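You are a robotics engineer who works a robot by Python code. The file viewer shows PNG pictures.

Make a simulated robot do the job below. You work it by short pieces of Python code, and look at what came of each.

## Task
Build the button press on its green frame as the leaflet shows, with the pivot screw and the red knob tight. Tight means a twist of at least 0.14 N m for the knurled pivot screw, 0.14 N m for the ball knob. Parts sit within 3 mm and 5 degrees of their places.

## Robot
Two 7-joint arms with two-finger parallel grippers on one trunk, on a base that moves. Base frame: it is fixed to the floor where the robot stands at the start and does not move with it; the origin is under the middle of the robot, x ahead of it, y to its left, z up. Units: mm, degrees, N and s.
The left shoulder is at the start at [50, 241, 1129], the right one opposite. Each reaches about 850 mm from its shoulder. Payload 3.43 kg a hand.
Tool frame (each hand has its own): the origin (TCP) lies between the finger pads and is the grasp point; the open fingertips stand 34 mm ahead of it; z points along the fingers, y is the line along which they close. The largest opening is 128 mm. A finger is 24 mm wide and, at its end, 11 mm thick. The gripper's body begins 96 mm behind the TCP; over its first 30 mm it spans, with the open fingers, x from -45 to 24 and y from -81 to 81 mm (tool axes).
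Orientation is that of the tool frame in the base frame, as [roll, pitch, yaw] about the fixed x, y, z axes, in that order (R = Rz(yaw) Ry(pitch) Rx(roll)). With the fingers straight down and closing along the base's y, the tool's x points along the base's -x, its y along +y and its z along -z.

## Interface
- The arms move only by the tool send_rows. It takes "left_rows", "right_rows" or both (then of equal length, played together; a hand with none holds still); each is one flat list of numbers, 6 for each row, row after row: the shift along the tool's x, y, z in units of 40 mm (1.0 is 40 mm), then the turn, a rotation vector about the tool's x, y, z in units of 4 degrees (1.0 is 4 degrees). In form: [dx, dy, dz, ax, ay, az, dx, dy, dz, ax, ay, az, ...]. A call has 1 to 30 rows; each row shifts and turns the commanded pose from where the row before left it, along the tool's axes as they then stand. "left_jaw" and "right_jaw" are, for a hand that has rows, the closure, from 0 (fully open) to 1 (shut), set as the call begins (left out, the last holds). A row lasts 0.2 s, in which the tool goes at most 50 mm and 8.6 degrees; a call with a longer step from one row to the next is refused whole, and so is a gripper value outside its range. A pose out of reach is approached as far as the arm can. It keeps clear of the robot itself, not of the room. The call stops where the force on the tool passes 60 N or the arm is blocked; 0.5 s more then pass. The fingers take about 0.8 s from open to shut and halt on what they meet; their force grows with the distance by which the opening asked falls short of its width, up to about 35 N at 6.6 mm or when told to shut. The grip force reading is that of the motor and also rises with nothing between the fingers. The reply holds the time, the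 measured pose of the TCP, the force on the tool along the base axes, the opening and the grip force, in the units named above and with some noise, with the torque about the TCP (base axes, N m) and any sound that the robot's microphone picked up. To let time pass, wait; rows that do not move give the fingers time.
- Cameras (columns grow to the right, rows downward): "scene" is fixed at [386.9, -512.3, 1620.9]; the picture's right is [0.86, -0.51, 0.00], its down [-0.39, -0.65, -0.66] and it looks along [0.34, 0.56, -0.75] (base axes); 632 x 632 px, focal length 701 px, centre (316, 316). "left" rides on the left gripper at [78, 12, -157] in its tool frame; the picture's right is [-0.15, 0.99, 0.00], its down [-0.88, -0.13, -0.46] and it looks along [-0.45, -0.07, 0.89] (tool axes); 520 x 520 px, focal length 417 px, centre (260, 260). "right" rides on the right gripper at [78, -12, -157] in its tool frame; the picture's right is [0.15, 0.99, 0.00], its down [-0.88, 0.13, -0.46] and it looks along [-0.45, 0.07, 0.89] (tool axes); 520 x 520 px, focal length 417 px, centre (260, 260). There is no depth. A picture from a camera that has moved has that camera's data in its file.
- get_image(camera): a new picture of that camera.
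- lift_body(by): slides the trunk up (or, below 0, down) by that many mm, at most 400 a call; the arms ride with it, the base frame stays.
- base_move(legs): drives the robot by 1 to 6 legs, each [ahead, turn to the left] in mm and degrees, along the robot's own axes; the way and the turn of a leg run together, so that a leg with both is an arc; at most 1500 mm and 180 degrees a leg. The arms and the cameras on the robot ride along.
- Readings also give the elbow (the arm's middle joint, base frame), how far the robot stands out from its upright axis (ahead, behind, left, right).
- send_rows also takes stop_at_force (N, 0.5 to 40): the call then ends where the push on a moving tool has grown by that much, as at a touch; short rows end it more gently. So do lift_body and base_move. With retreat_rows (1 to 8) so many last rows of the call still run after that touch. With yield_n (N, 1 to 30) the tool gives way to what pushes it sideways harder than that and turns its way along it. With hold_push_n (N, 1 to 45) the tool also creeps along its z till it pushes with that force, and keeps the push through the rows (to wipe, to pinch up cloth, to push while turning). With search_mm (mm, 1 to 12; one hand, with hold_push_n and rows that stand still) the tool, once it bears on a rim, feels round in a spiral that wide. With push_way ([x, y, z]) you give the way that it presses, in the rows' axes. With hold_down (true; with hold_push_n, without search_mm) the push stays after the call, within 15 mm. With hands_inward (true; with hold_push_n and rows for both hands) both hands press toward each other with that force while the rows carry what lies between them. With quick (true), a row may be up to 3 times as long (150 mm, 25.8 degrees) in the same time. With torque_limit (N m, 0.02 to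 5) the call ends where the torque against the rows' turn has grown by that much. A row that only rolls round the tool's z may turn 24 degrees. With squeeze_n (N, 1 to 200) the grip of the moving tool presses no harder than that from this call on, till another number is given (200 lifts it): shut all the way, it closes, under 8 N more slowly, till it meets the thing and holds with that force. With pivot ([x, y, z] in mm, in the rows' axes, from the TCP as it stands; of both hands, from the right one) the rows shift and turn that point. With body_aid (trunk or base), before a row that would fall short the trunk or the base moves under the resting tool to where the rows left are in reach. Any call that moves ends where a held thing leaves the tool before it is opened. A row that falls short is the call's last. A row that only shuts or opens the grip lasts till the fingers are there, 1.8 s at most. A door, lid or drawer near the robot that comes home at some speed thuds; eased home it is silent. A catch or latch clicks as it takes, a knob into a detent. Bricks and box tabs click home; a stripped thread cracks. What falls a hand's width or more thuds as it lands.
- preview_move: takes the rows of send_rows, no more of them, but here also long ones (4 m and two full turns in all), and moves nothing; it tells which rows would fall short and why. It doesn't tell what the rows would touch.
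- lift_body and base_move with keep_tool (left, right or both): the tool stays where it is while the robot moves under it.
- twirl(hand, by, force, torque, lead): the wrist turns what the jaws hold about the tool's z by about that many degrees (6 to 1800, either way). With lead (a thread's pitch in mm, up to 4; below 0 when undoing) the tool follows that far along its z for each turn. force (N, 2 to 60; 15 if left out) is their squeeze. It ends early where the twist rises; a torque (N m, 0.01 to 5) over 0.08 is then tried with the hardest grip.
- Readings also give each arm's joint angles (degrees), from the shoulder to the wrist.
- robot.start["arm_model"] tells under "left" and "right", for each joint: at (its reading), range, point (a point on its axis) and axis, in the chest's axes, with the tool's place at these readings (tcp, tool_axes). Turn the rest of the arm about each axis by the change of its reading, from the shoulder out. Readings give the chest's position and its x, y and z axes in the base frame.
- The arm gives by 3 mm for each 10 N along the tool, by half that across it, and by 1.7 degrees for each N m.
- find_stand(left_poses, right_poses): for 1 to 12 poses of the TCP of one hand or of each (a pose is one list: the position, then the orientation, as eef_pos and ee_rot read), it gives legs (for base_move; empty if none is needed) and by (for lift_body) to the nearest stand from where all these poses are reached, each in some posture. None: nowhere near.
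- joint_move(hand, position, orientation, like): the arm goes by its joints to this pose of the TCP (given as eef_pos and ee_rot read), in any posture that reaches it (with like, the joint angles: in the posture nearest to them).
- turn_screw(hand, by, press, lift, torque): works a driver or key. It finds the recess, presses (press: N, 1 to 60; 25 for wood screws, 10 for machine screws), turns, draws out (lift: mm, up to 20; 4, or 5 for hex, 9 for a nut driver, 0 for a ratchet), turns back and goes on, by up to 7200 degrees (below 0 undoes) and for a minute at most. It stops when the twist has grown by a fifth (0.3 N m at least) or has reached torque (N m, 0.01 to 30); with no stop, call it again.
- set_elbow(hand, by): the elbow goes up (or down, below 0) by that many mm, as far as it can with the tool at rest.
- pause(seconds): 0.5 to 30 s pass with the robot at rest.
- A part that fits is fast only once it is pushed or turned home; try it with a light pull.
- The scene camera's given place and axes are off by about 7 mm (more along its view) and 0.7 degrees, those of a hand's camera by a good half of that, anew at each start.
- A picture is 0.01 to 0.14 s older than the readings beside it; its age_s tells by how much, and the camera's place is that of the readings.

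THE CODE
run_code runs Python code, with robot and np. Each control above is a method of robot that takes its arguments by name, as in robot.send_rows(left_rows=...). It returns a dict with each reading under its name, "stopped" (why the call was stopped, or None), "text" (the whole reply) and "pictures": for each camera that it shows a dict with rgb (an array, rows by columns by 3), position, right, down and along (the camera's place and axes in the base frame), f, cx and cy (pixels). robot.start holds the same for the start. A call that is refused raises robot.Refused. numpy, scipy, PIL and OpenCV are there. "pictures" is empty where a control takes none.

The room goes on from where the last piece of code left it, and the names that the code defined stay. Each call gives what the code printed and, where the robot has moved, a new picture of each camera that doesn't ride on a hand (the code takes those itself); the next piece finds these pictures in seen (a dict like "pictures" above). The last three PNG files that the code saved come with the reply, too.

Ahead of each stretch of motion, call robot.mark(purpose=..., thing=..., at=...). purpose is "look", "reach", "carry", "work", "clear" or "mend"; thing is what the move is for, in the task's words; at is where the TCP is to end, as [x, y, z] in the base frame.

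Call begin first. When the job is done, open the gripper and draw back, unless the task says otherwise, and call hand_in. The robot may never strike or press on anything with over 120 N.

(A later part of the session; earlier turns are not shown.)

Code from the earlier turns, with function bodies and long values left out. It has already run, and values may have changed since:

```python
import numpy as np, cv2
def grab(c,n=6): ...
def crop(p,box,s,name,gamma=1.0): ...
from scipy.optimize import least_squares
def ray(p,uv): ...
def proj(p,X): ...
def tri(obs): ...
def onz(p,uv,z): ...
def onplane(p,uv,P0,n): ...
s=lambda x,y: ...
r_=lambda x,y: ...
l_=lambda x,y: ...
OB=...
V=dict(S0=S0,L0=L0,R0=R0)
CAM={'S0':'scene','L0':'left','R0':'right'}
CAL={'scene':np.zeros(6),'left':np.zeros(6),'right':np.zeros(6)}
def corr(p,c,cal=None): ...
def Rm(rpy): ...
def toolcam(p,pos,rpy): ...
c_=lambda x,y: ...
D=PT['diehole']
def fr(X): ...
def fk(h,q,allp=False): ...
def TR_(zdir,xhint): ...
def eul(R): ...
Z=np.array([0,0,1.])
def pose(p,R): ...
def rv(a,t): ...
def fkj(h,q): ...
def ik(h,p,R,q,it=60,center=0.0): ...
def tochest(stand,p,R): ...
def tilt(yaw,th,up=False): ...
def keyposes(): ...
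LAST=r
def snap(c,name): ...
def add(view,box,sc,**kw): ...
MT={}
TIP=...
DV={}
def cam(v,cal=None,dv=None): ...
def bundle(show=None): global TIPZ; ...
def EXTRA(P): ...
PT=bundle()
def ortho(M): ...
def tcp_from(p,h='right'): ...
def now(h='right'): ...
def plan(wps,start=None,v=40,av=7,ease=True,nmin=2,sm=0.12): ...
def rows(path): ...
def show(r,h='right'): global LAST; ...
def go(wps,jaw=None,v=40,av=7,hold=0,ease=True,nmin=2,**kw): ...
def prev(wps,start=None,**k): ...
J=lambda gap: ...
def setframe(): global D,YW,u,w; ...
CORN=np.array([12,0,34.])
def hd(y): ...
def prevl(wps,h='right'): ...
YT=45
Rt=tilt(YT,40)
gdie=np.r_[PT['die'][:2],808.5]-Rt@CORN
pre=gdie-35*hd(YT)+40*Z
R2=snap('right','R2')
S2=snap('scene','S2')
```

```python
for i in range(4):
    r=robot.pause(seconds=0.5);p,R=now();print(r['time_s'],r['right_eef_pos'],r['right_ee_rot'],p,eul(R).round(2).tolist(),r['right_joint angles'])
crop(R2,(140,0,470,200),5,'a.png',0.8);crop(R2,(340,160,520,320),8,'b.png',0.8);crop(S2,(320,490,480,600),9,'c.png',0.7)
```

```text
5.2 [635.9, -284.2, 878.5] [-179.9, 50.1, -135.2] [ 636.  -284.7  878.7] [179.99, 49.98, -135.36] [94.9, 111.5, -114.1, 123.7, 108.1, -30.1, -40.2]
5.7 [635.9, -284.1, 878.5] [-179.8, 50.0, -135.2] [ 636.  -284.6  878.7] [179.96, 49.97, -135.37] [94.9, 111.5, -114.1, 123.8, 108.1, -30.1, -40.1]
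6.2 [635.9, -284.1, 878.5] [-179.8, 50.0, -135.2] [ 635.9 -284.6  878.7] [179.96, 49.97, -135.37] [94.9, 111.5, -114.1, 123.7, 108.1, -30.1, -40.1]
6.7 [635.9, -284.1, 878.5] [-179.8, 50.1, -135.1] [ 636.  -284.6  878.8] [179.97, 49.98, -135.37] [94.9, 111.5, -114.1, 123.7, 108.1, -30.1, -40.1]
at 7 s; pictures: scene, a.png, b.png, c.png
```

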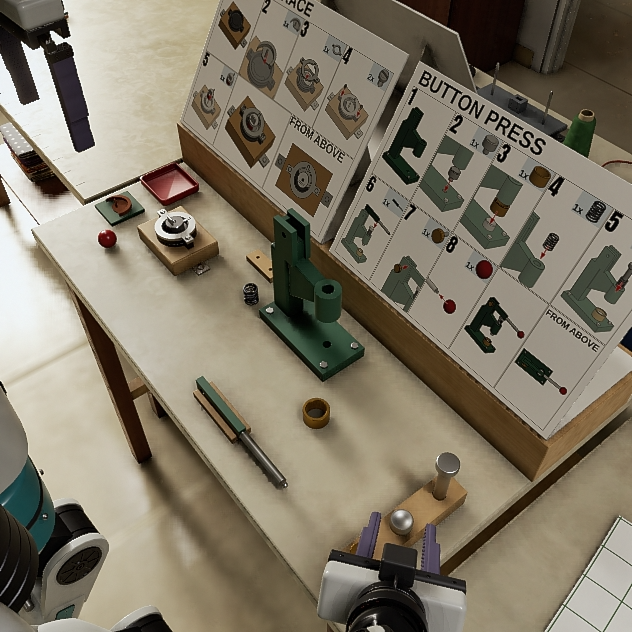

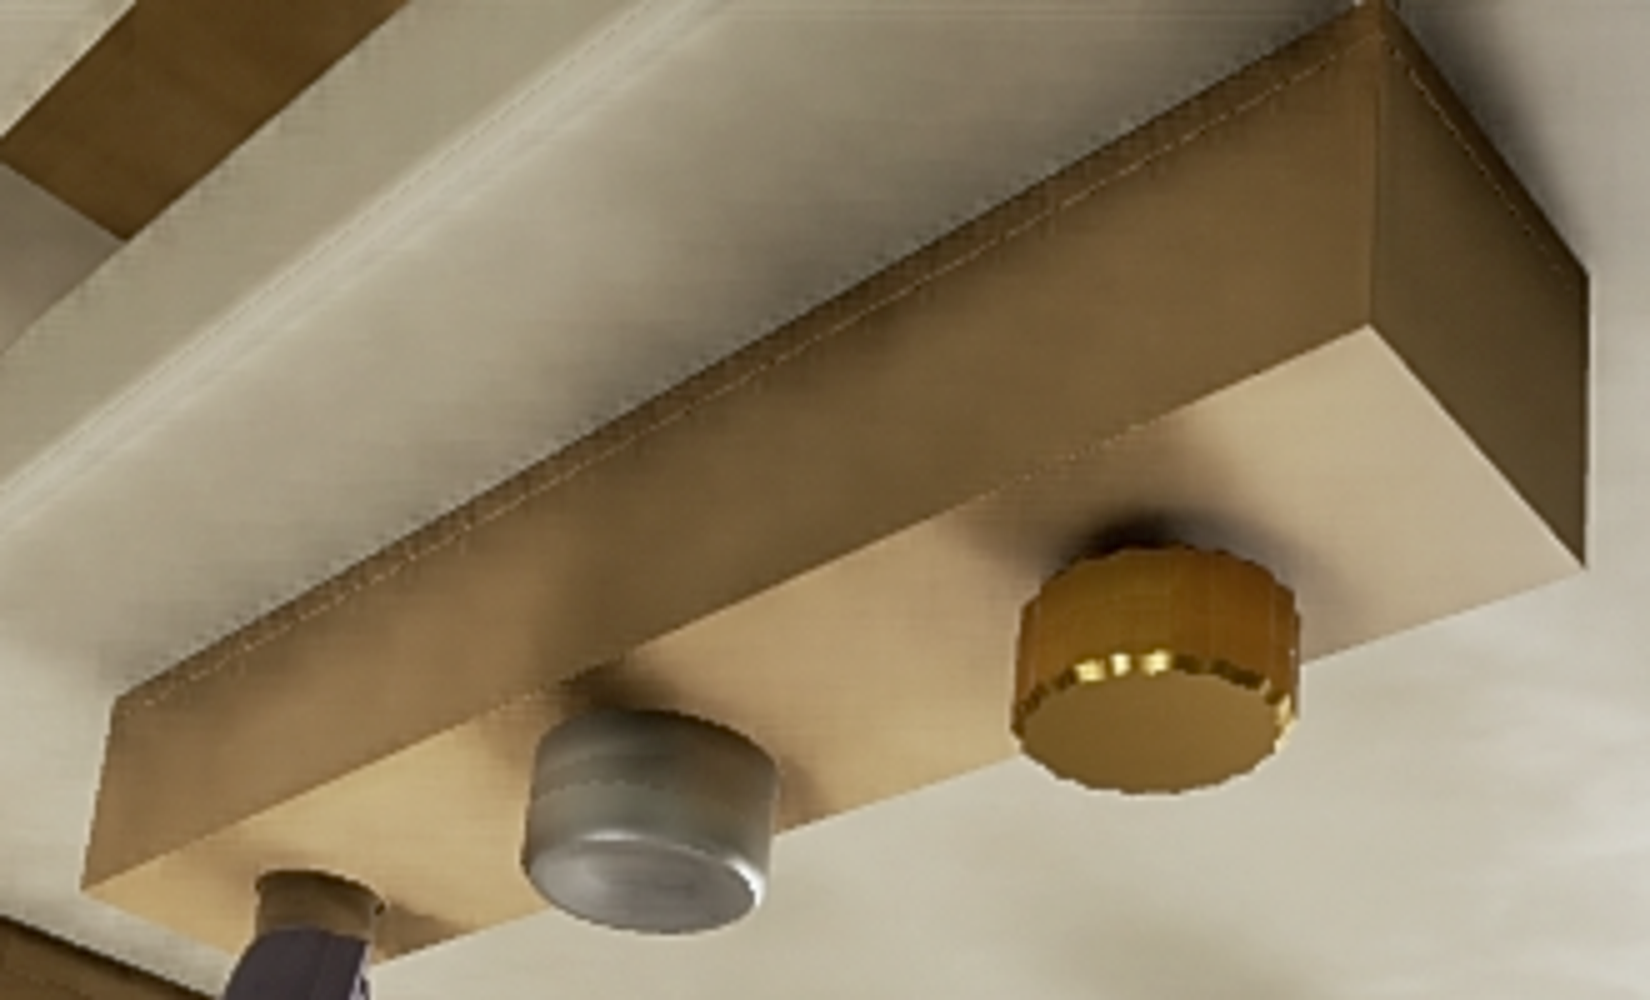

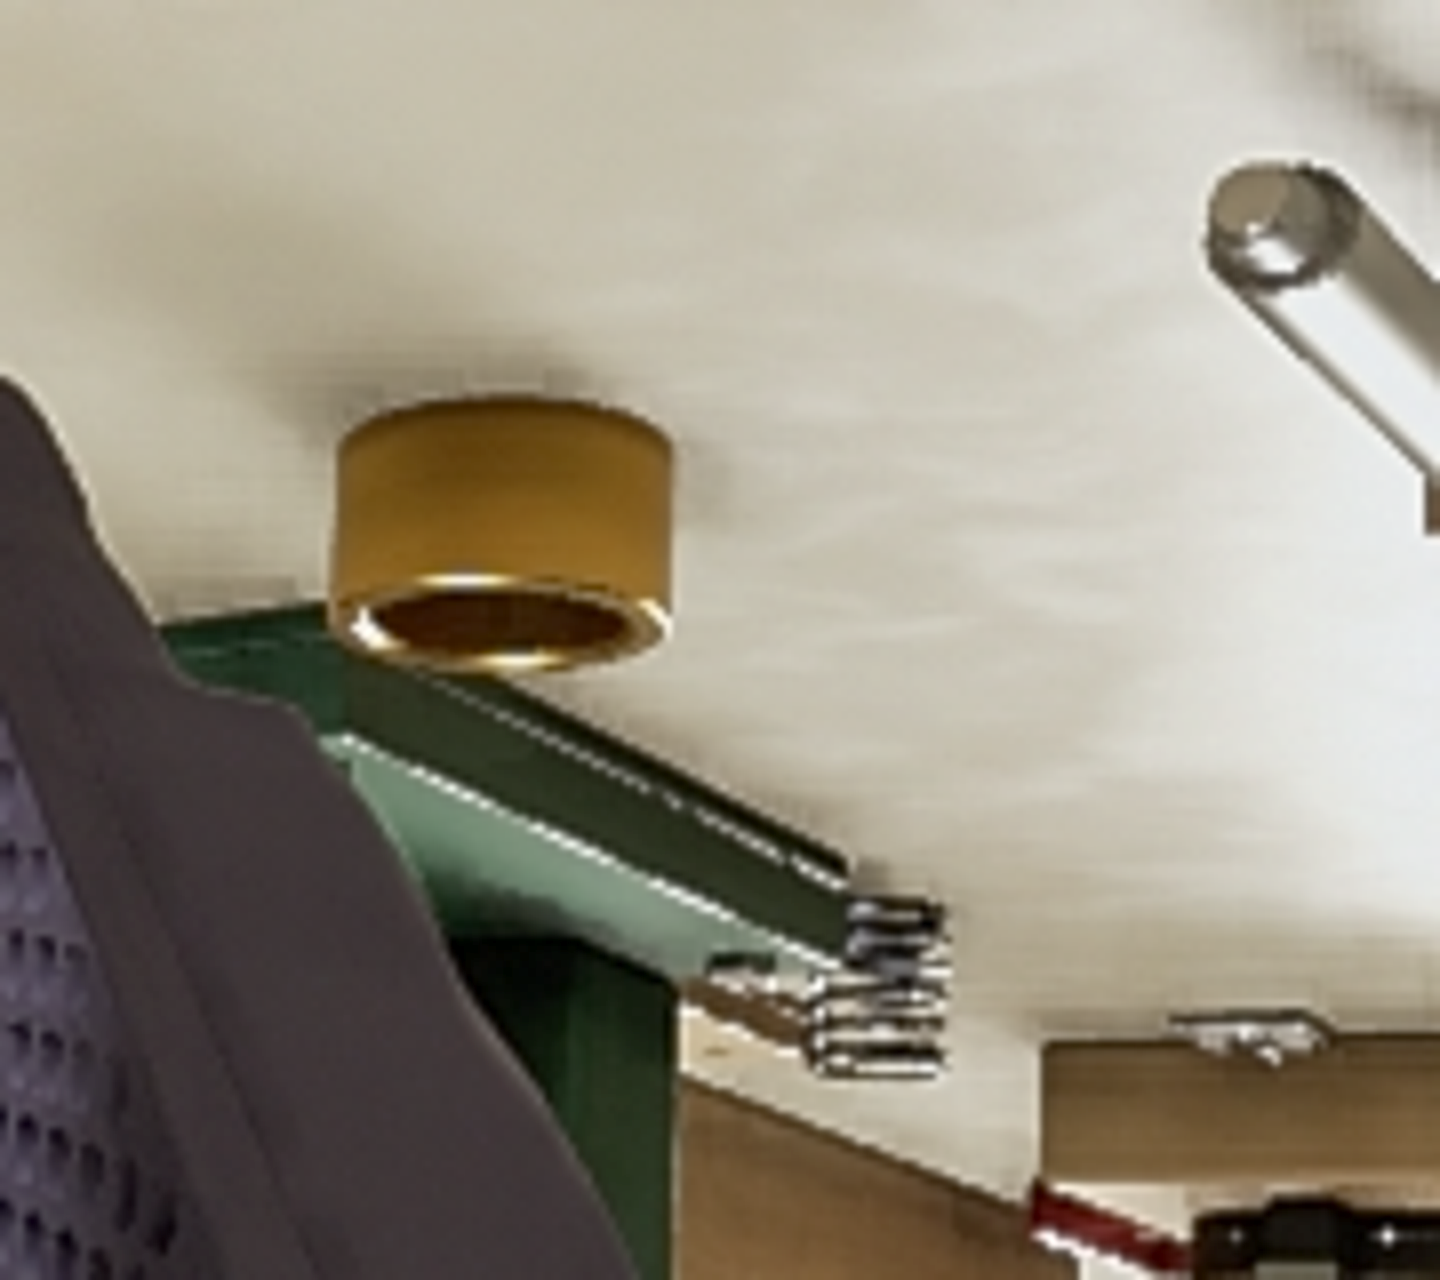

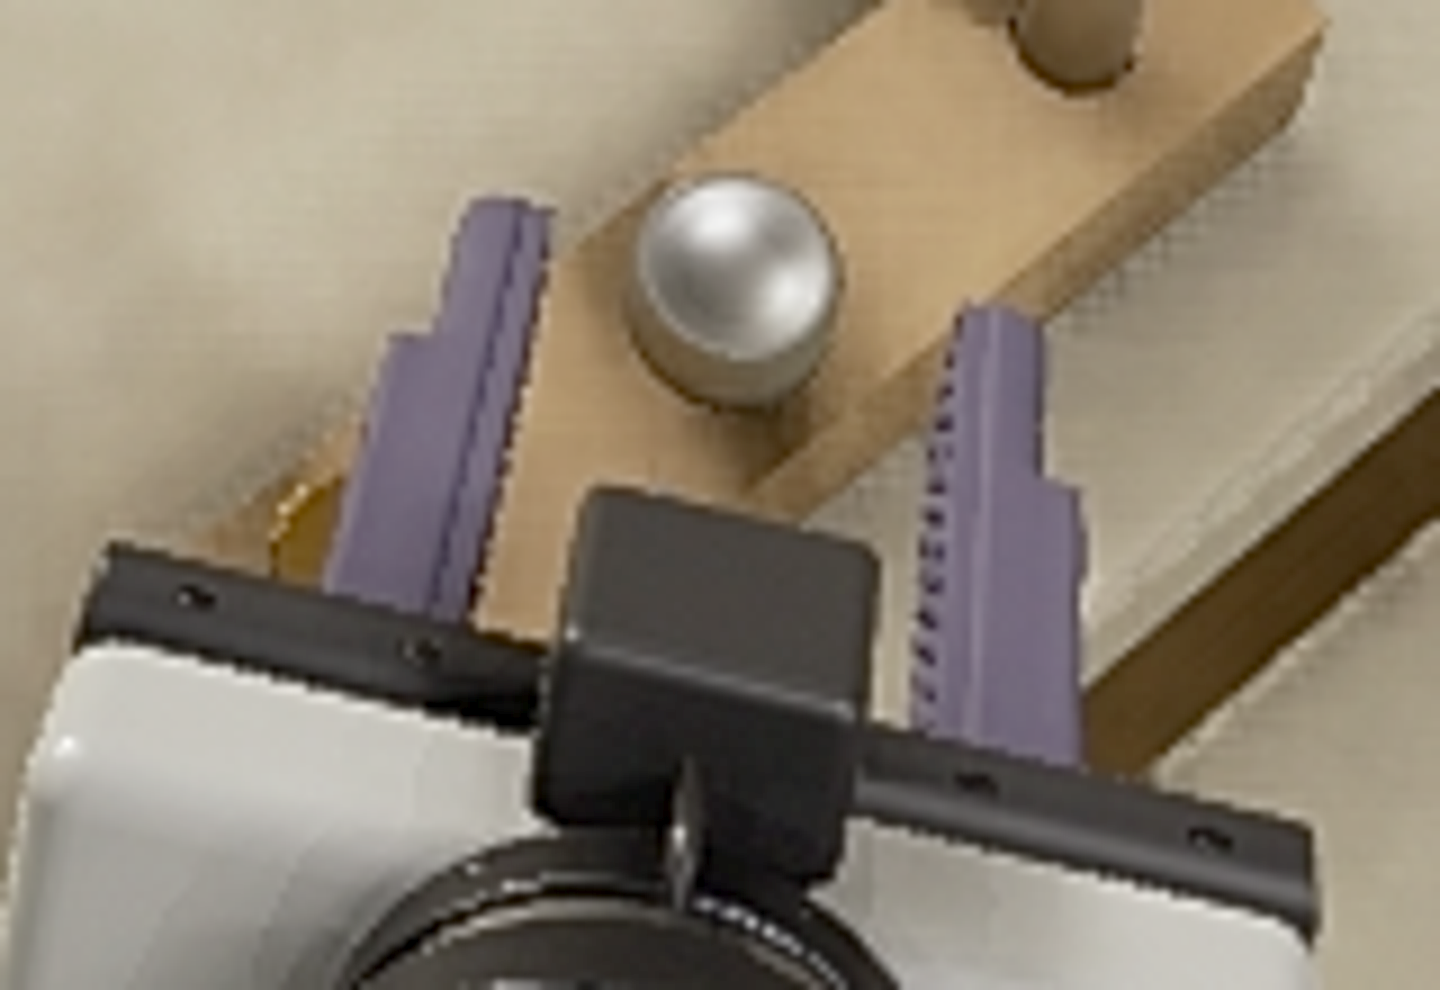

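```python
R2=snap('right','R2');S2=snap('scene','S2')
T=toolcam(R2,r['right_eef_pos'],r['right_ee_rot']);print(T['position'],[np.round(T[k],4).tolist() for k in('right','down','along')])
MT['right']['position']=np.array([77.9,-11.5,-157.3])
print(now())
add('R2',(140,0),5,rackA=(1585,568),rackB=(1370,325),rackC=(80,890),rackAb=(1590,275),screw=(1153,733),die=(643,886))
add('R2',(340,160),8,ring=(500,626),levtip=(1250,200),cFRt=(345,738),spring=(875,1060))
add('S0',(300,420),6,rackB=(306,995),rackC=(1004,432),rackAb=(177,890))
add('R1',(0,30),5,rackAb=(231,97))
KNOWN=[]  # (view, tool point in the world, uv)
p,R=now()
KNOWN+=[('S2',p+R@[-12,25,34],np.array([320+553/9,490+208/9])),('S2',p+R@[-12,-25,34],np.array([320+960/9,490+308/9]))]
LOOSE={'R1':5,'L1':5}
TIPX=[]
def bundle(show=None):
    names=[k for k in OB if len(OB[k])>=2]
    vs=[v for v in V if CAM[v]!='scene' and any(v in OB[k] for k in names)];allv=[v for v in V if any(v in OB[k] for k in names)]
    X0=np.array([tri([(cam(v),uv) for v,uv in OB[k].items()])[0] for k in names])
    ix={v:[i for i,k in enumerate(names) if v in OB[k]] for v in allv};uvs={v:np.array([OB[names[i]][v] for i in ix[v]]) for v in allv}
    n=21+6*len(vs)
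    def un(x): return {'scene':x[:6],'left':x[6:12],'right':x[12:18]},x[18:21],dict(zip(vs,x[21:n].reshape(-1,6))),x[n:].reshape(-1,3)
    def f(x):
        cal,tp,dv,X=un(x);res=[]
        for v in allv: res.append(((proj(cam(v,cal,dv),X[ix[v]])-uvs[v])/0.35).ravel())
        res+=[cal['scene']/[5,5,8,.5,.5,.5],cal['left']/[3,3,4,.3,.3,.3],cal['right']/[3,3,4,.3,.3,.3]]
        res+=[d/np.array([.2,.2,.2,.03,.03,.03])/LOOSE.get(v,1) for v,d in dv.items()]
        t=np.array([[12+tp[0],-64-tp[1],34+tp[2]],[-12-tp[0],-64-tp[1],34+tp[2]],[12+tp[0],64+tp[1],34+tp[2]],[-12-tp[0],64+tp[1],34+tp[2]]])
        for h in TIP: res.append(((proj(corr(MT[h],h,cal),t)-TIP[h])/0.7).ravel())
        res.append(tp/[.5,.5,1.])
        sc=corr(V['S0'],'scene',cal)
        for v,Xk,uv in KNOWN: res.append((proj(sc,Xk)-uv)/0.5)
        if EXTRA: res.append(np.array(EXTRA(dict(zip(names,X)))))
        return np.concatenate(res)
    so=least_squares(f,np.r_[CAL['scene'],CAL['left'],CAL['right'],0,0,0,np.concatenate([DV.get(v,np.zeros(6)) for v in vs]),X0.ravel()],loss='soft_l1',max_nfev=40)
    cal,tp,dv,X=un(so.x);CAL.update({k:v.copy() for k,v in cal.items()});DV.update({k:v.copy() for k,v in dv.items()})
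    PT=dict(zip(names,X));sd=np.sqrt(np.diag(np.linalg.inv(so.jac.T@so.jac)))
    for c in cal: print(c,np.round(cal[c],2).tolist())
    print('sd right',sd[12:18].round(2).tolist(),'tip',tp,'cost',round(so.cost,1),len(so.fun),'known',[proj(cam('S0'),Xk)-uv for v,Xk,uv in KNOWN])
    for v in vs[-4:]: print(v,np.round(dv[v],2).tolist())
    for i,k in enumerate(names):
        if show is None or k in show: print(k,PT[k],'sd',sd[n+3*i:n+3*i+3],'e',np.array([np.linalg.norm(proj(cam(v),PT[k])-uv) for v,uv in OB[k].items()]))
    return PT
EX0=EXTRA
def EXTRA(P): return EX0(P)+[(P[a][2]-P[b][2])/.3 for a,b in [('rackA','rackB'),('rackA','rackC'),('rackAb','cFRb'),('rackA','ramhole')]]
PT=bundle()
from PIL import ImageDraw
def circ(c,r,n=Z,N=48):
    n=np.array(n,float);a=np.cross(n,[1,0.3,0.2]);a/=np.linalg.norm(a);b=np.cross(n,a);t=np.linspace(0,2*np.pi,N)
    return np.array(c)+r*(np.outer(np.cos(t),a)+np.outer(np.sin(t),b))
def over(v,box,sc,curves,name,gamma=0.8,flip=False):
    im=crop(V[v],box,sc,name,gamma);d=ImageDraw.Draw(im);c=cam(v)
    for cu in curves:
        q=(proj(c,np.atleast_2d(cu))-box[:2])*sc
        if len(q)==1: x,y=q[0];d.line([x-6,y,x+6,y],fill=(255,0,255));d.line([x,y-6,x,y+6],fill=(255,0,255))
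        else: d.line([tuple(a) for a in q],fill=(0,255,255),width=1)
    (im.rotate(180) if flip else im).save(name)
zr=PT['rackA'][2]
over('R2',(220,90,440,260),7,[circ(PT['die'],13),circ(np.r_[PT['die'][:2],zr],13),circ(PT['screw'],12),circ(np.r_[PT['screw'][:2],zr+2],12),circ(PT['ring'],18),circ(np.r_[PT['ring'][:2],PT['cFRb'][2]],18)],'a.png')
```

```text
[  77.7  -12.2 -157.6] [[0.1438, 0.9896, -0.0007], [-0.8815, 0.1278, -0.4548], [-0.4499, 0.0661, 0.8905]]
(array([ 636.4, -284.8,  878.5]), array([[-0.5, -0.7,  0.5],
       [-0.5,  0.7,  0.5],
       [-0.8,  0. , -0.6]]))
scene [0.16, -1.11, 10.72, 0.07, 0.59, 0.36]
left [-0.79, -2.25, 0.39, -0.17, -0.33, -0.01]
right [-2.78, 1.57, 5.5, -0.39, 0.11, -0.26]
sd right [0.35, 0.86, 1.07, 0.1, 0.08, 0.09] tip [-0.3  0.2 -1.4] cost 70.6 322 known [array([0.5, 0.1]), array([-1., -1.])]
R0 [-0.03, 0.03, 0.03, -0.0, -0.01, -0.0]
R1 [1.74, 0.35, -0.02, -0.01, 0.08, 0.02]
L1 [0.15, -0.06, -0.12, 0.09, 0.13, 0.0]
R2 [0.04, 0.01, -0.01, -0.0, 0.02, -0.0]
diehole [750.   43.4 798. ] sd [0.7 0.8 1. ] e [0.2 0.4 0.2 0.2]
boltFR [724.2  11.2 802.3] sd [0.7 0.7 1. ] e [0.2 0.1 0.6 0.3 0.2]
boltFL [708.3 144.3 802.3] sd [0.8 0.8 1. ] e [0.1 0.2 0.1 0.3]
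cFRt [715.   -0.3 797.8] sd [0.6 0.7 1. ] e [0.4 0.3 0.8 0.1 0.1 1. ]
cFRb [715.8  -0.2 780.2] sd [0.7 0.7 0.9] e [0.  0.3 0.3 0.4 0.1]
cFLt [696.6 157.2 797.6] sd [0.8 0.9 1. ] e [0.4 0.4 1.2 0.1]
cFLb [697.  157.1 780.3] sd [0.8 1.  1. ] e [0.6 0.  0.4]
ring [675.4 -47.3 800.6] sd [0.5 0.7 0.9] e [0.3 0.1 0.  0.3 0. ]
spring [703.3 196.9 806. ] sd [0.7 0.8 1. ] e [0.2 0.6 0.4 0.  1.  0.4]
bh1 [754.1 268.7 790.1] sd [0.9 1.  1.1] e [0.1 0.1 0.2 0.1 0.2]
bh2 [758.2 232.7 790.1] sd [0.9 0.9 1.1] e [0.3 0.3 0.2 0.1 0.1]
lev1 [553.8  80.2 804.8] sd [0.7 0.7 1.5] e [0.8 0.8 0.8 0.5 0.9]
lev2 [564.5  81.3 806.8] sd [0.7 0.6 1.1] e [0.1 0.1 0.9 0.4 0. ]
lev3 [566.4 -28.6 805.8] sd [0.8 0.6 1.7] e [0.5 0.3 0.2]
lev4 [577.4 -27.2 807. ] sd [0.7 0.6 1.5] e [0.4 0.2 0.1]
levtip [ 583.2 -124.7  795.6] sd [0.6 0.7 0.9] e [1.4 0.2 1.3 0.2]
die [ 672.5 -247.5  824. ] sd [0.6 0.6 0.8] e [0.3 0.9 0.3 0.1]
screw [ 608.2 -254.4  824.7] sd [0.6 0.6 0.8] e [0.7 1.1 0.5 0.1]
boltBR [781.5  17.9 802.3] sd [0.8 0.9 1. ] e [0.2 0.2]
cBRt [794.    8.3 797.7] sd [0.8 0.9 1. ] e [0.2 0.4]
head [750.   43.4 918.1] sd [0.7 0.8 1.3] e [0.4 0.4]
piv [724.8 117.9 970.9] sd [1.1 1.1 1.7] e [0.1 0.2]
ch1 [722.  141.  986.4] sd [1.  1.1 1.4] e [0.2 0.4]
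ch2 [727.2 100.2 986.5] sd [0.9 1.  1.3] e [0.1 0.2]
ch3 [736.2 101.9 986.5] sd [1.  1.  1.4] e [0.2 0.3]
ch4 [753.  145.2 986.5] sd [1.  1.1 1.4] e [0.2 0.2]
ch5 [758.  104.7 986.5] sd [1.  1.  1.3] e [0.1 0.2]
ch6 [749.2 103.1 986.6] sd [1.  1.  1.4] e [0.  0.1]
ch7 [744.4 143.  986.5] sd [1.  1.1 1.4] e [0.2 0.2]
rackA [ 576.3 -239.1  809.6] sd [0.6 0.6 0.8] e [0.8 0.3 0.2]
ramhole [ 737.5 -240.4  809.6] sd [0.8 0.7 0.9] e [0.2 0.3]
knob [553.9 444.5 789. ] sd [1.1 1.5 2.2] e [0.2 0.1]
rackB [ 580.9 -277.6  809.5] sd [0.6 0.6 0.9] e [0. 0.]
rackC [ 769.1 -256.1  809.4] sd [0.9 0.8 0.8] e [0.2 0.2]
rackAb [ 576.4 -238.6  779.9] sd [0.7 0.6 0.9] e [0.2 0.9 0.2]
at 7 s; pictures: a.png
```

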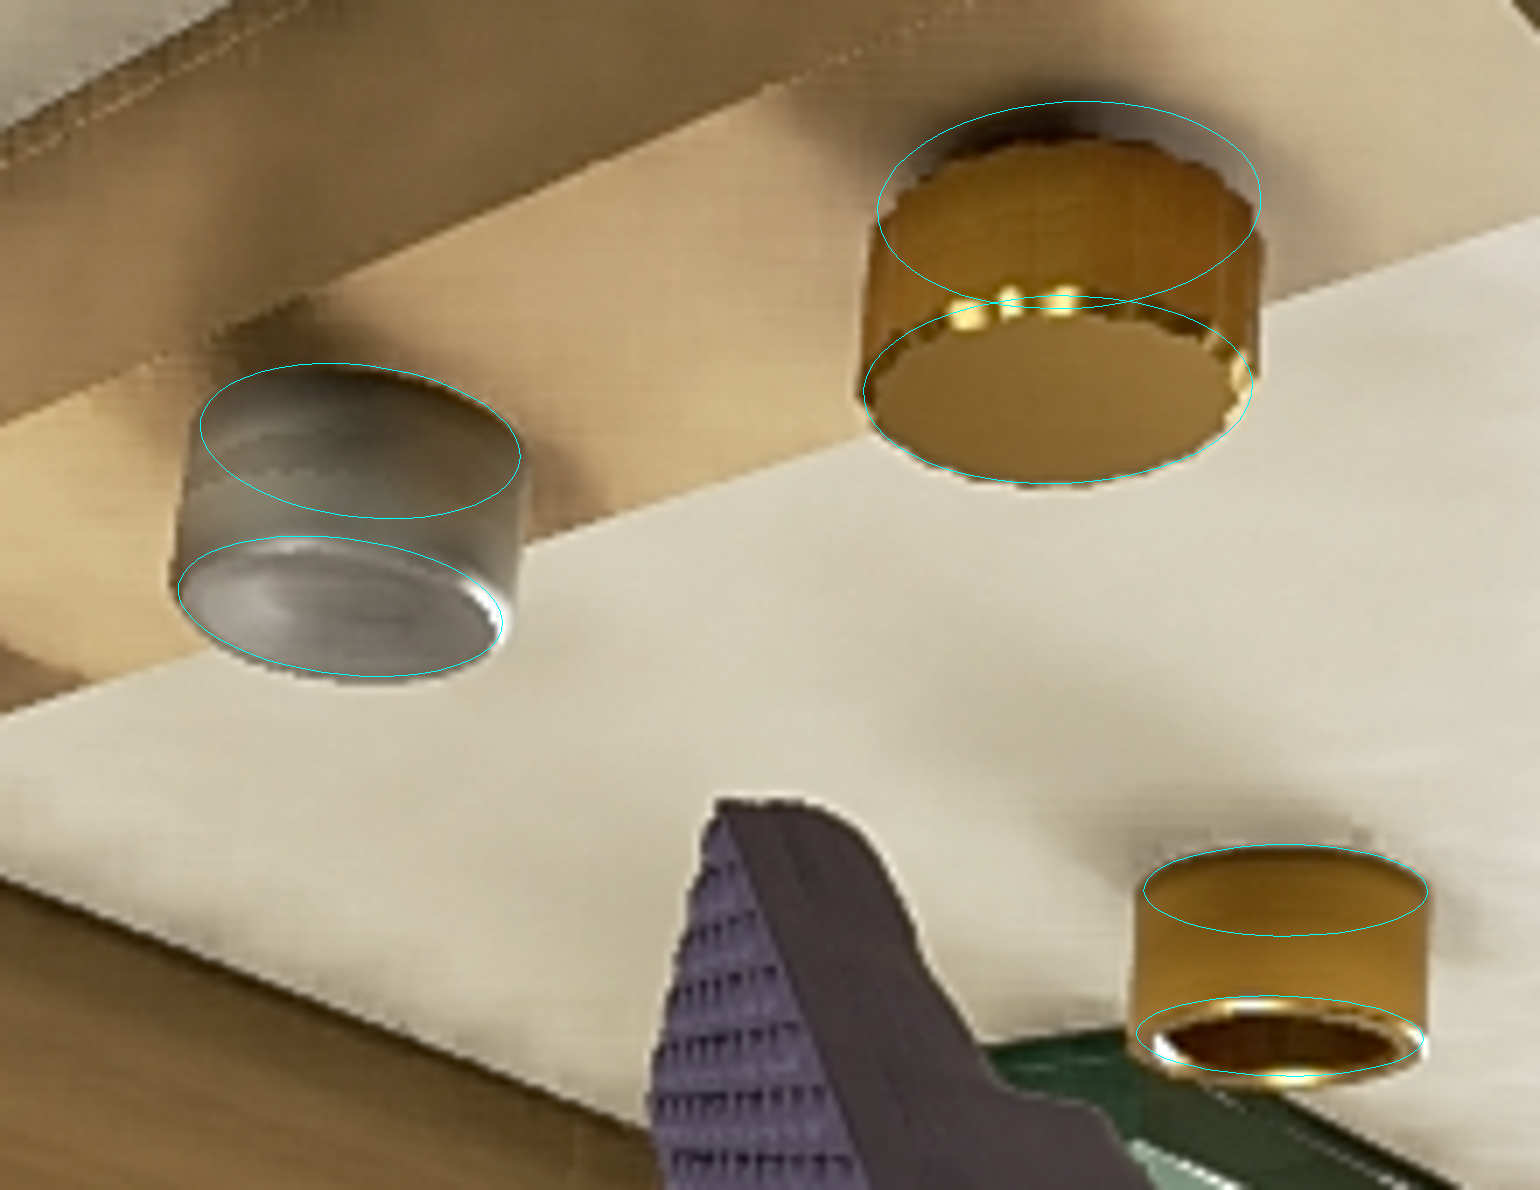

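```python
MT['right']['position']=np.array([78,-12,-157.2]);MT['left']['position']=np.array([78,12,-157.2])
for v in V: LOOSE[v]=3
LOOSE['R1']=LOOSE['L1']=5
PT=bundle(show=['die','diehole','ring','rackA','cFRb']);setframe()
def camtcp(h='right'): return tcp_from(robot.get_image(camera=h)['pictures'][h],h)
def now(h='right'):
    p,R=camtcp(h);p2=np.array(LAST[h+'_eef_pos']);R2_=Rm(LAST[h+'_ee_rot'])
    return (p+p2)/2,ortho(R+R2_)
def est(v):
    "TCP pose of view v after the fit"
    return tcp_from(corr(V[v],'d',{'d':DV.get(v,np.zeros(6))}),CAM[v])
def show(r,h='right'):
    global LAST;LAST=r;p,R=camtcp(h)
    print('t',r['time_s'],'stop',r['stopped'],'| cam',p,eul(R),'| read',np.array(r[h+'_eef_pos']),np.array(r[h+'_ee_rot']),'\n  F',np.array(r[h+'_wrist_force']),'T',np.round(r[h+'_ft_torque'],2).tolist(),'gap',r[h+'_finger_gap'],'grip',r[h+'_grip_force'],'q',np.array(r[h+'_joint angles']),'elbow',np.array(r[h+'_elbow']),'chest',np.array(r['chest position']))
    for l in r['text'].split('\n'):
        if not l.startswith(('time_s','left_','right_','trunk travel','robot x','stands out','chest')): print('  >',l)
CMD=None
def go(wps,jaw=None,v=40,av=7,hold=0,ease=True,nmin=2,start=None,**kw):
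    global CMD
    rw=rows(plan(wps,start=start,v=v,av=av,ease=ease,nmin=nmin))+[0.]*6*hold
    assert len(rw)<=180,len(rw)/6
    if jaw is not None: kw['right_jaw']=float(jaw)
    r=robot.send_rows(right_rows=rw,**kw);CMD=(np.array(wps[-1][0],float),wps[-1][1]);print('aim',CMD[0],eul(CMD[1]));show(r);return r
def grip(gap,n=1,**kw):
    r=robot.send_rows(right_rows=[0.]*6*n,right_jaw=float(J(gap)),**kw);show(r);return r
LAST=r;print(now()[0],est('R2')[0])
gdie=np.r_[PT['die'][:2],812]-Rt@CORN
robot.mark(purpose='reach',thing='steel die',at=gdie.tolist())
go([(gdie,Rt)],v=15)
R3=snap('right','R3')
over('R3',(160,110,380,290),7,[circ(PT['die'],13.5),circ(np.r_[PT['die'][:2],809.6],13.5)],'a.png',flip=True)
```

```text
scene [0.86, -1.27, 12.17, 0.03, 0.52, 0.37]
left [-0.66, -2.31, 1.06, -0.09, -0.36, -0.05]
right [-2.37, 1.71, 5.93, -0.33, 0.13, -0.27]
sd right [0.46, 0.78, 1.3, 0.12, 0.11, 0.1] tip [-0.3  0.2 -0.9] cost 68.6 322 known [array([0.9, 0.2]), array([-0.5, -0.9])]
R0 [-0.16, 0.2, 0.22, -0.0, -0.06, -0.04]
R1 [1.23, 0.17, 0.14, 0.0, 0.08, -0.01]
L1 [0.01, -0.08, -0.08, 0.09, 0.09, -0.0]
R2 [-0.02, 0.13, -0.07, -0.05, 0.07, -0.02]
diehole [749.1  43.1 798.2] sd [0.9 0.9 1.2] e [0.2 0.4 0.2 0.2]
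cFRb [714.9  -0.4 780.6] sd [0.9 0.8 1.2] e [0.  0.3 0.3 0.4 0.1]
ring [674.7 -47.4 800.9] sd [0.8 0.8 1.2] e [0.3 0.1 0.1 0.3 0. ]
die [ 671.9 -247.2  824.3] sd [0.7 0.7 1. ] e [0.3 0.8 0.2 0.1]
rackA [ 575.9 -239.   809.9] sd [0.7 0.7 1.1] e [0.7 0.2 0.2]
[ 636.  -284.3  878.6] [ 635.9 -284.3  878.9]
aim [ 658.9 -260.2  843. ] [-180.   50. -135.]
t 8.0 stop None | cam [ 656.8 -260.8  843.8] [-179.9   50.  -134.6] | read [ 656.1 -260.4  843.9] [-179.9   50.1 -134.6] 
  F [-0.7 -0.3  0.2] T [0.01, 0.0, 0.04] gap 50.0 grip 0.2 q [  92.3  102.  -119.4  120.3  104.9  -20.3  -36.7] elbow [ 286.3 -520.5 1118.4] chest [ 179.8   18.  1128.7]
  > right joints allow a turn about the tool's z of: [260.0, -140.0]
at 8 s; pictures: scene, a.png
```

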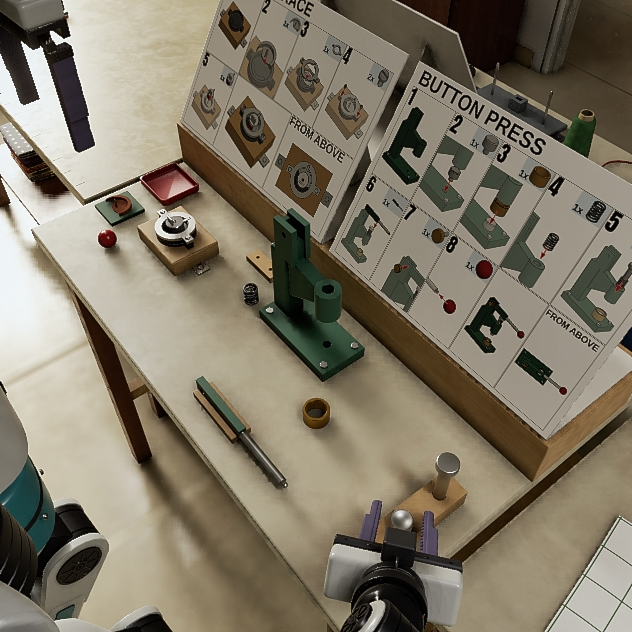

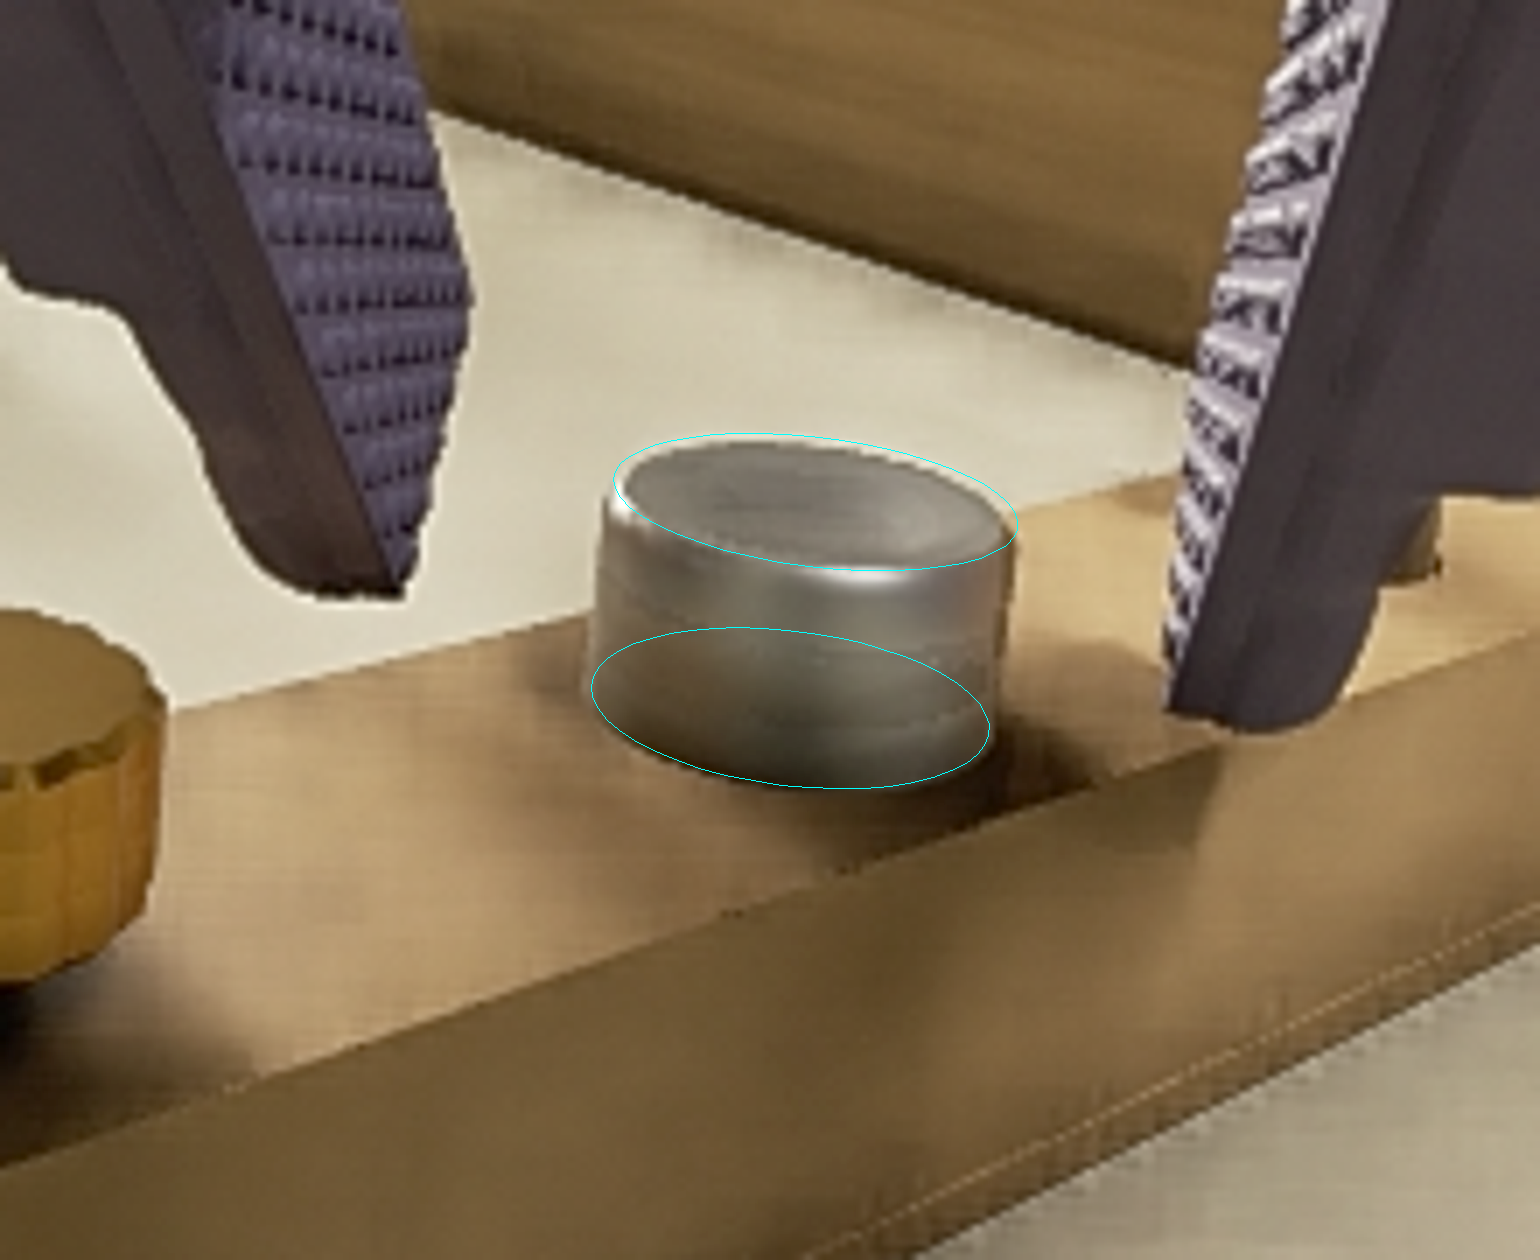

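```python
p,R=now()
r=go([(gdie,R)],jaw=1.0,nmin=1,hold=4,squeeze_n=35)
R4=snap('right','R4')
over('R4',(160,110,380,290),7,[circ(PT['die'],13.5),circ(np.r_[PT['die'][:2],809.6],13.5)],'a.png',flip=True)
```

```text
aim [ 658.9 -260.2  843. ] [-179.9   50.1 -134.6]
t 9.1 stop None | cam [ 660.1 -260.2  842.5] [-179.8   49.9 -134.5] | read [ 659.1 -261.   843.8] [-180.    50.1 -134.7] 
  F [-1.4  0.5  0.4] T [0.0, -0.03, 0.01] gap 26.2 grip 35.5 q [  92.3  101.3 -119.5  119.7  105.3  -20.   -36.9] elbow [ 292.1 -519.4 1115.4] chest [ 179.9   18.  1128.7]
  > right joints allow a turn about the tool's z of: [260.0, -140.0]
at 9 s; pictures: scene, a.png
```

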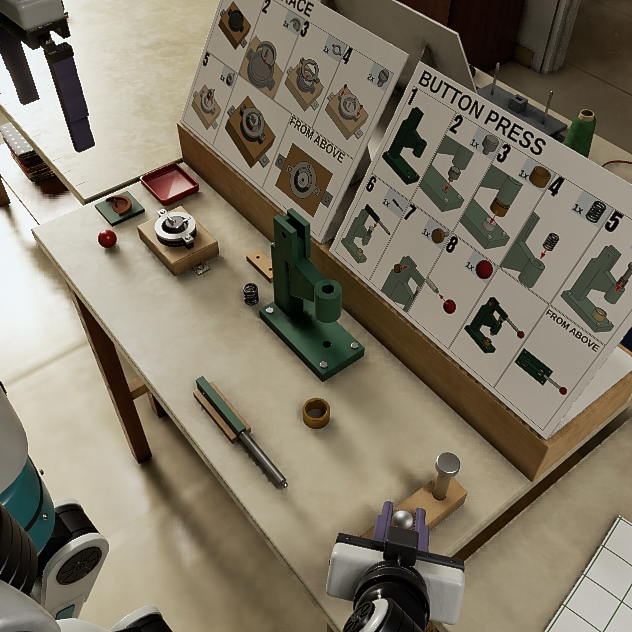

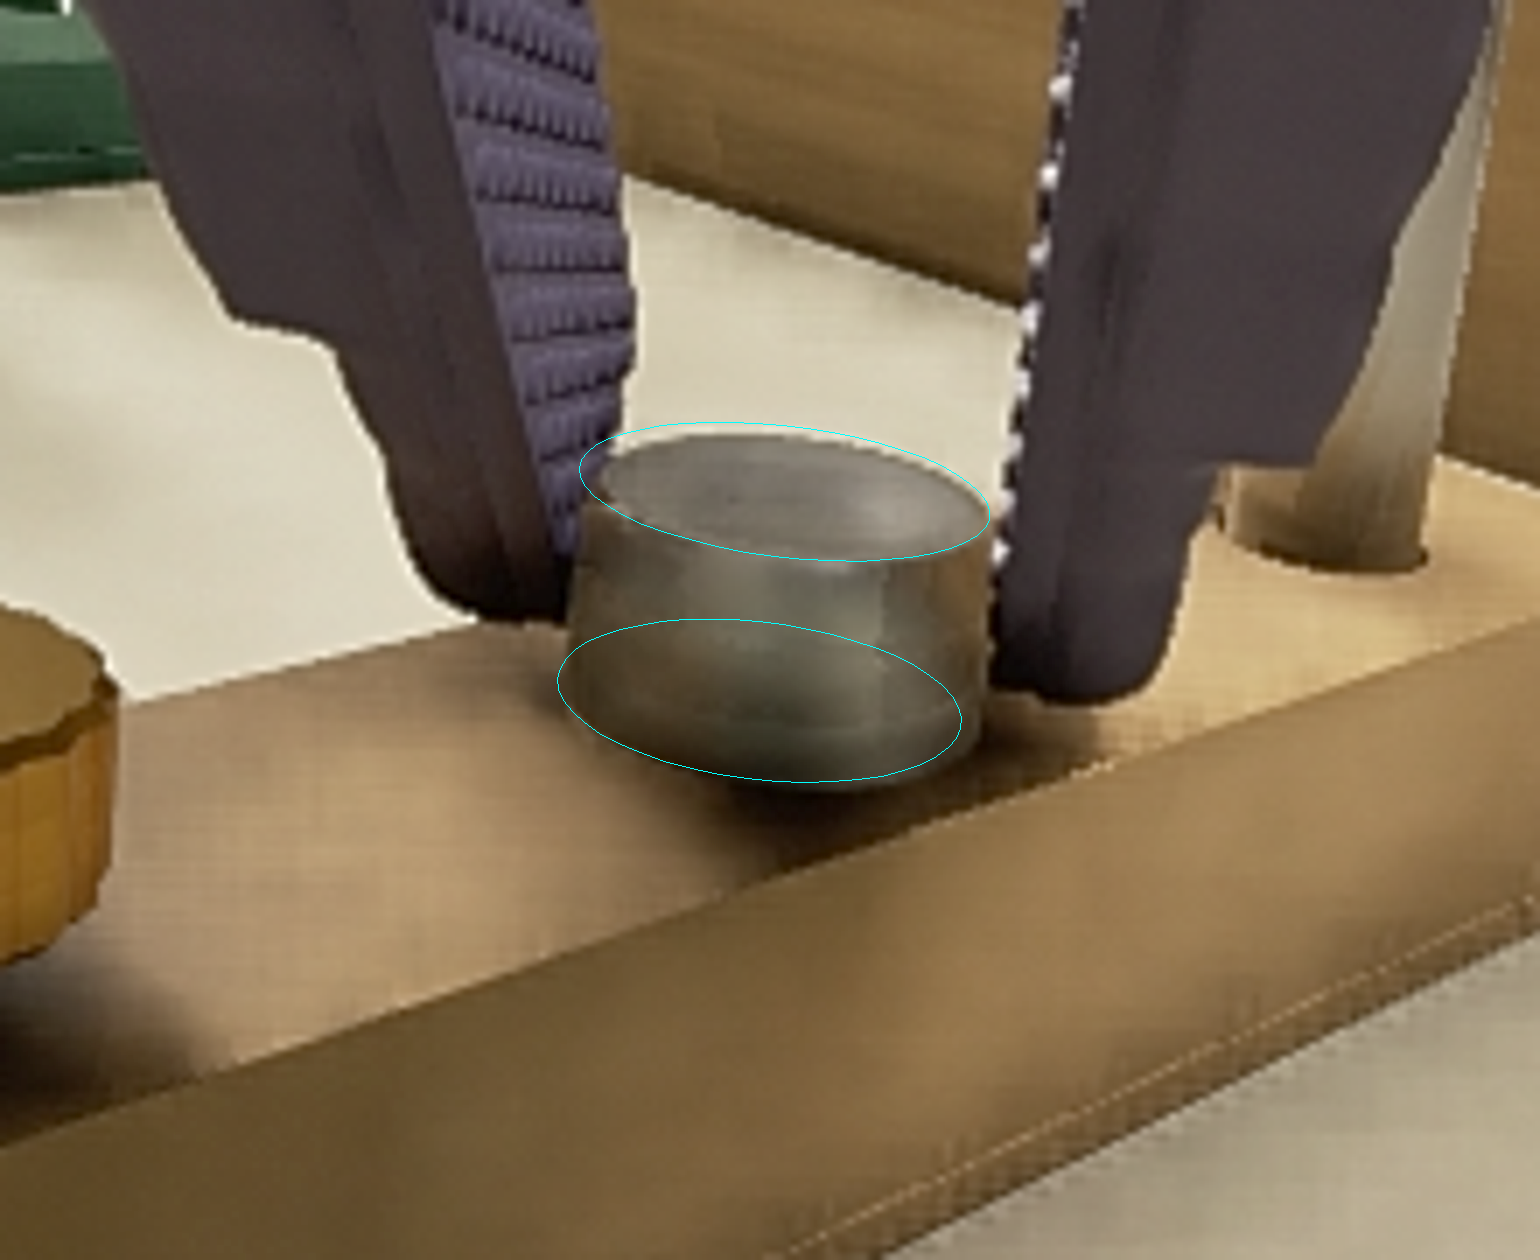

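```python
p,R=now()
pre=np.r_[D[:2],828.5]-Rt@CORN-30*hd(YT)
robot.mark(purpose='carry',thing='steel die',at=(np.r_[D[:2],800]-Rt@CORN).tolist())
path=plan([(p+Z*24,Rt)],v=10,ease=False,nmin=3)
path+=plan([(p+Z*38+(pre-p)*[.1,.1,0],Rt),(pre,Rt)],start=path[-1],v=36)[1:]
def run(path,jaw=None,hold=0,**kw):
    rw=rows(path)+[0.]*6*hold
    if jaw is not None: kw['right_jaw']=float(jaw)
    r=robot.send_rows(right_rows=rw,**kw);print(len(rw)//6,'rows, aim',path[-1][0],eul(path[-1][1]));show(r);return r
run(path)
R5=snap('right','R5');S5=snap('scene','S5')
over('R5',(130,90,460,370),5,[circ(D,5.5),PT['boltFR'],PT['boltBR'],PT['boltFL'],PT['cFRt'],PT['cFLt'],PT['cBRt'],PT['cFRb']],'a.png',flip=False)
crop(S5,(270,290,390,410),10,'b.png',0.7)
```

```text
12 rows, aim [714.9   9.  859.5] [-180.   50. -135.]
t 12.6 stop None | cam [714.3   7.5 859.4] [ 179.9   50.  -135.3] | read [713.6   7.7 858.9] [-179.9   50.  -135.2] 
  F [ 0.   0.4 -0.7] T [0.02, 0.02, 0.01] gap 26.2 grip 34.7 q [  81.4   52.3 -103.4  119.2   31.2  -39.9   61.1] elbow [ 518.8 -403.  1093.7] chest [ 180.8   16.5 1127.9]
  > right joints allow a turn about the tool's z of: [190.0, -280.0]
at 13 s; pictures: scene, a.png, b.png
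```

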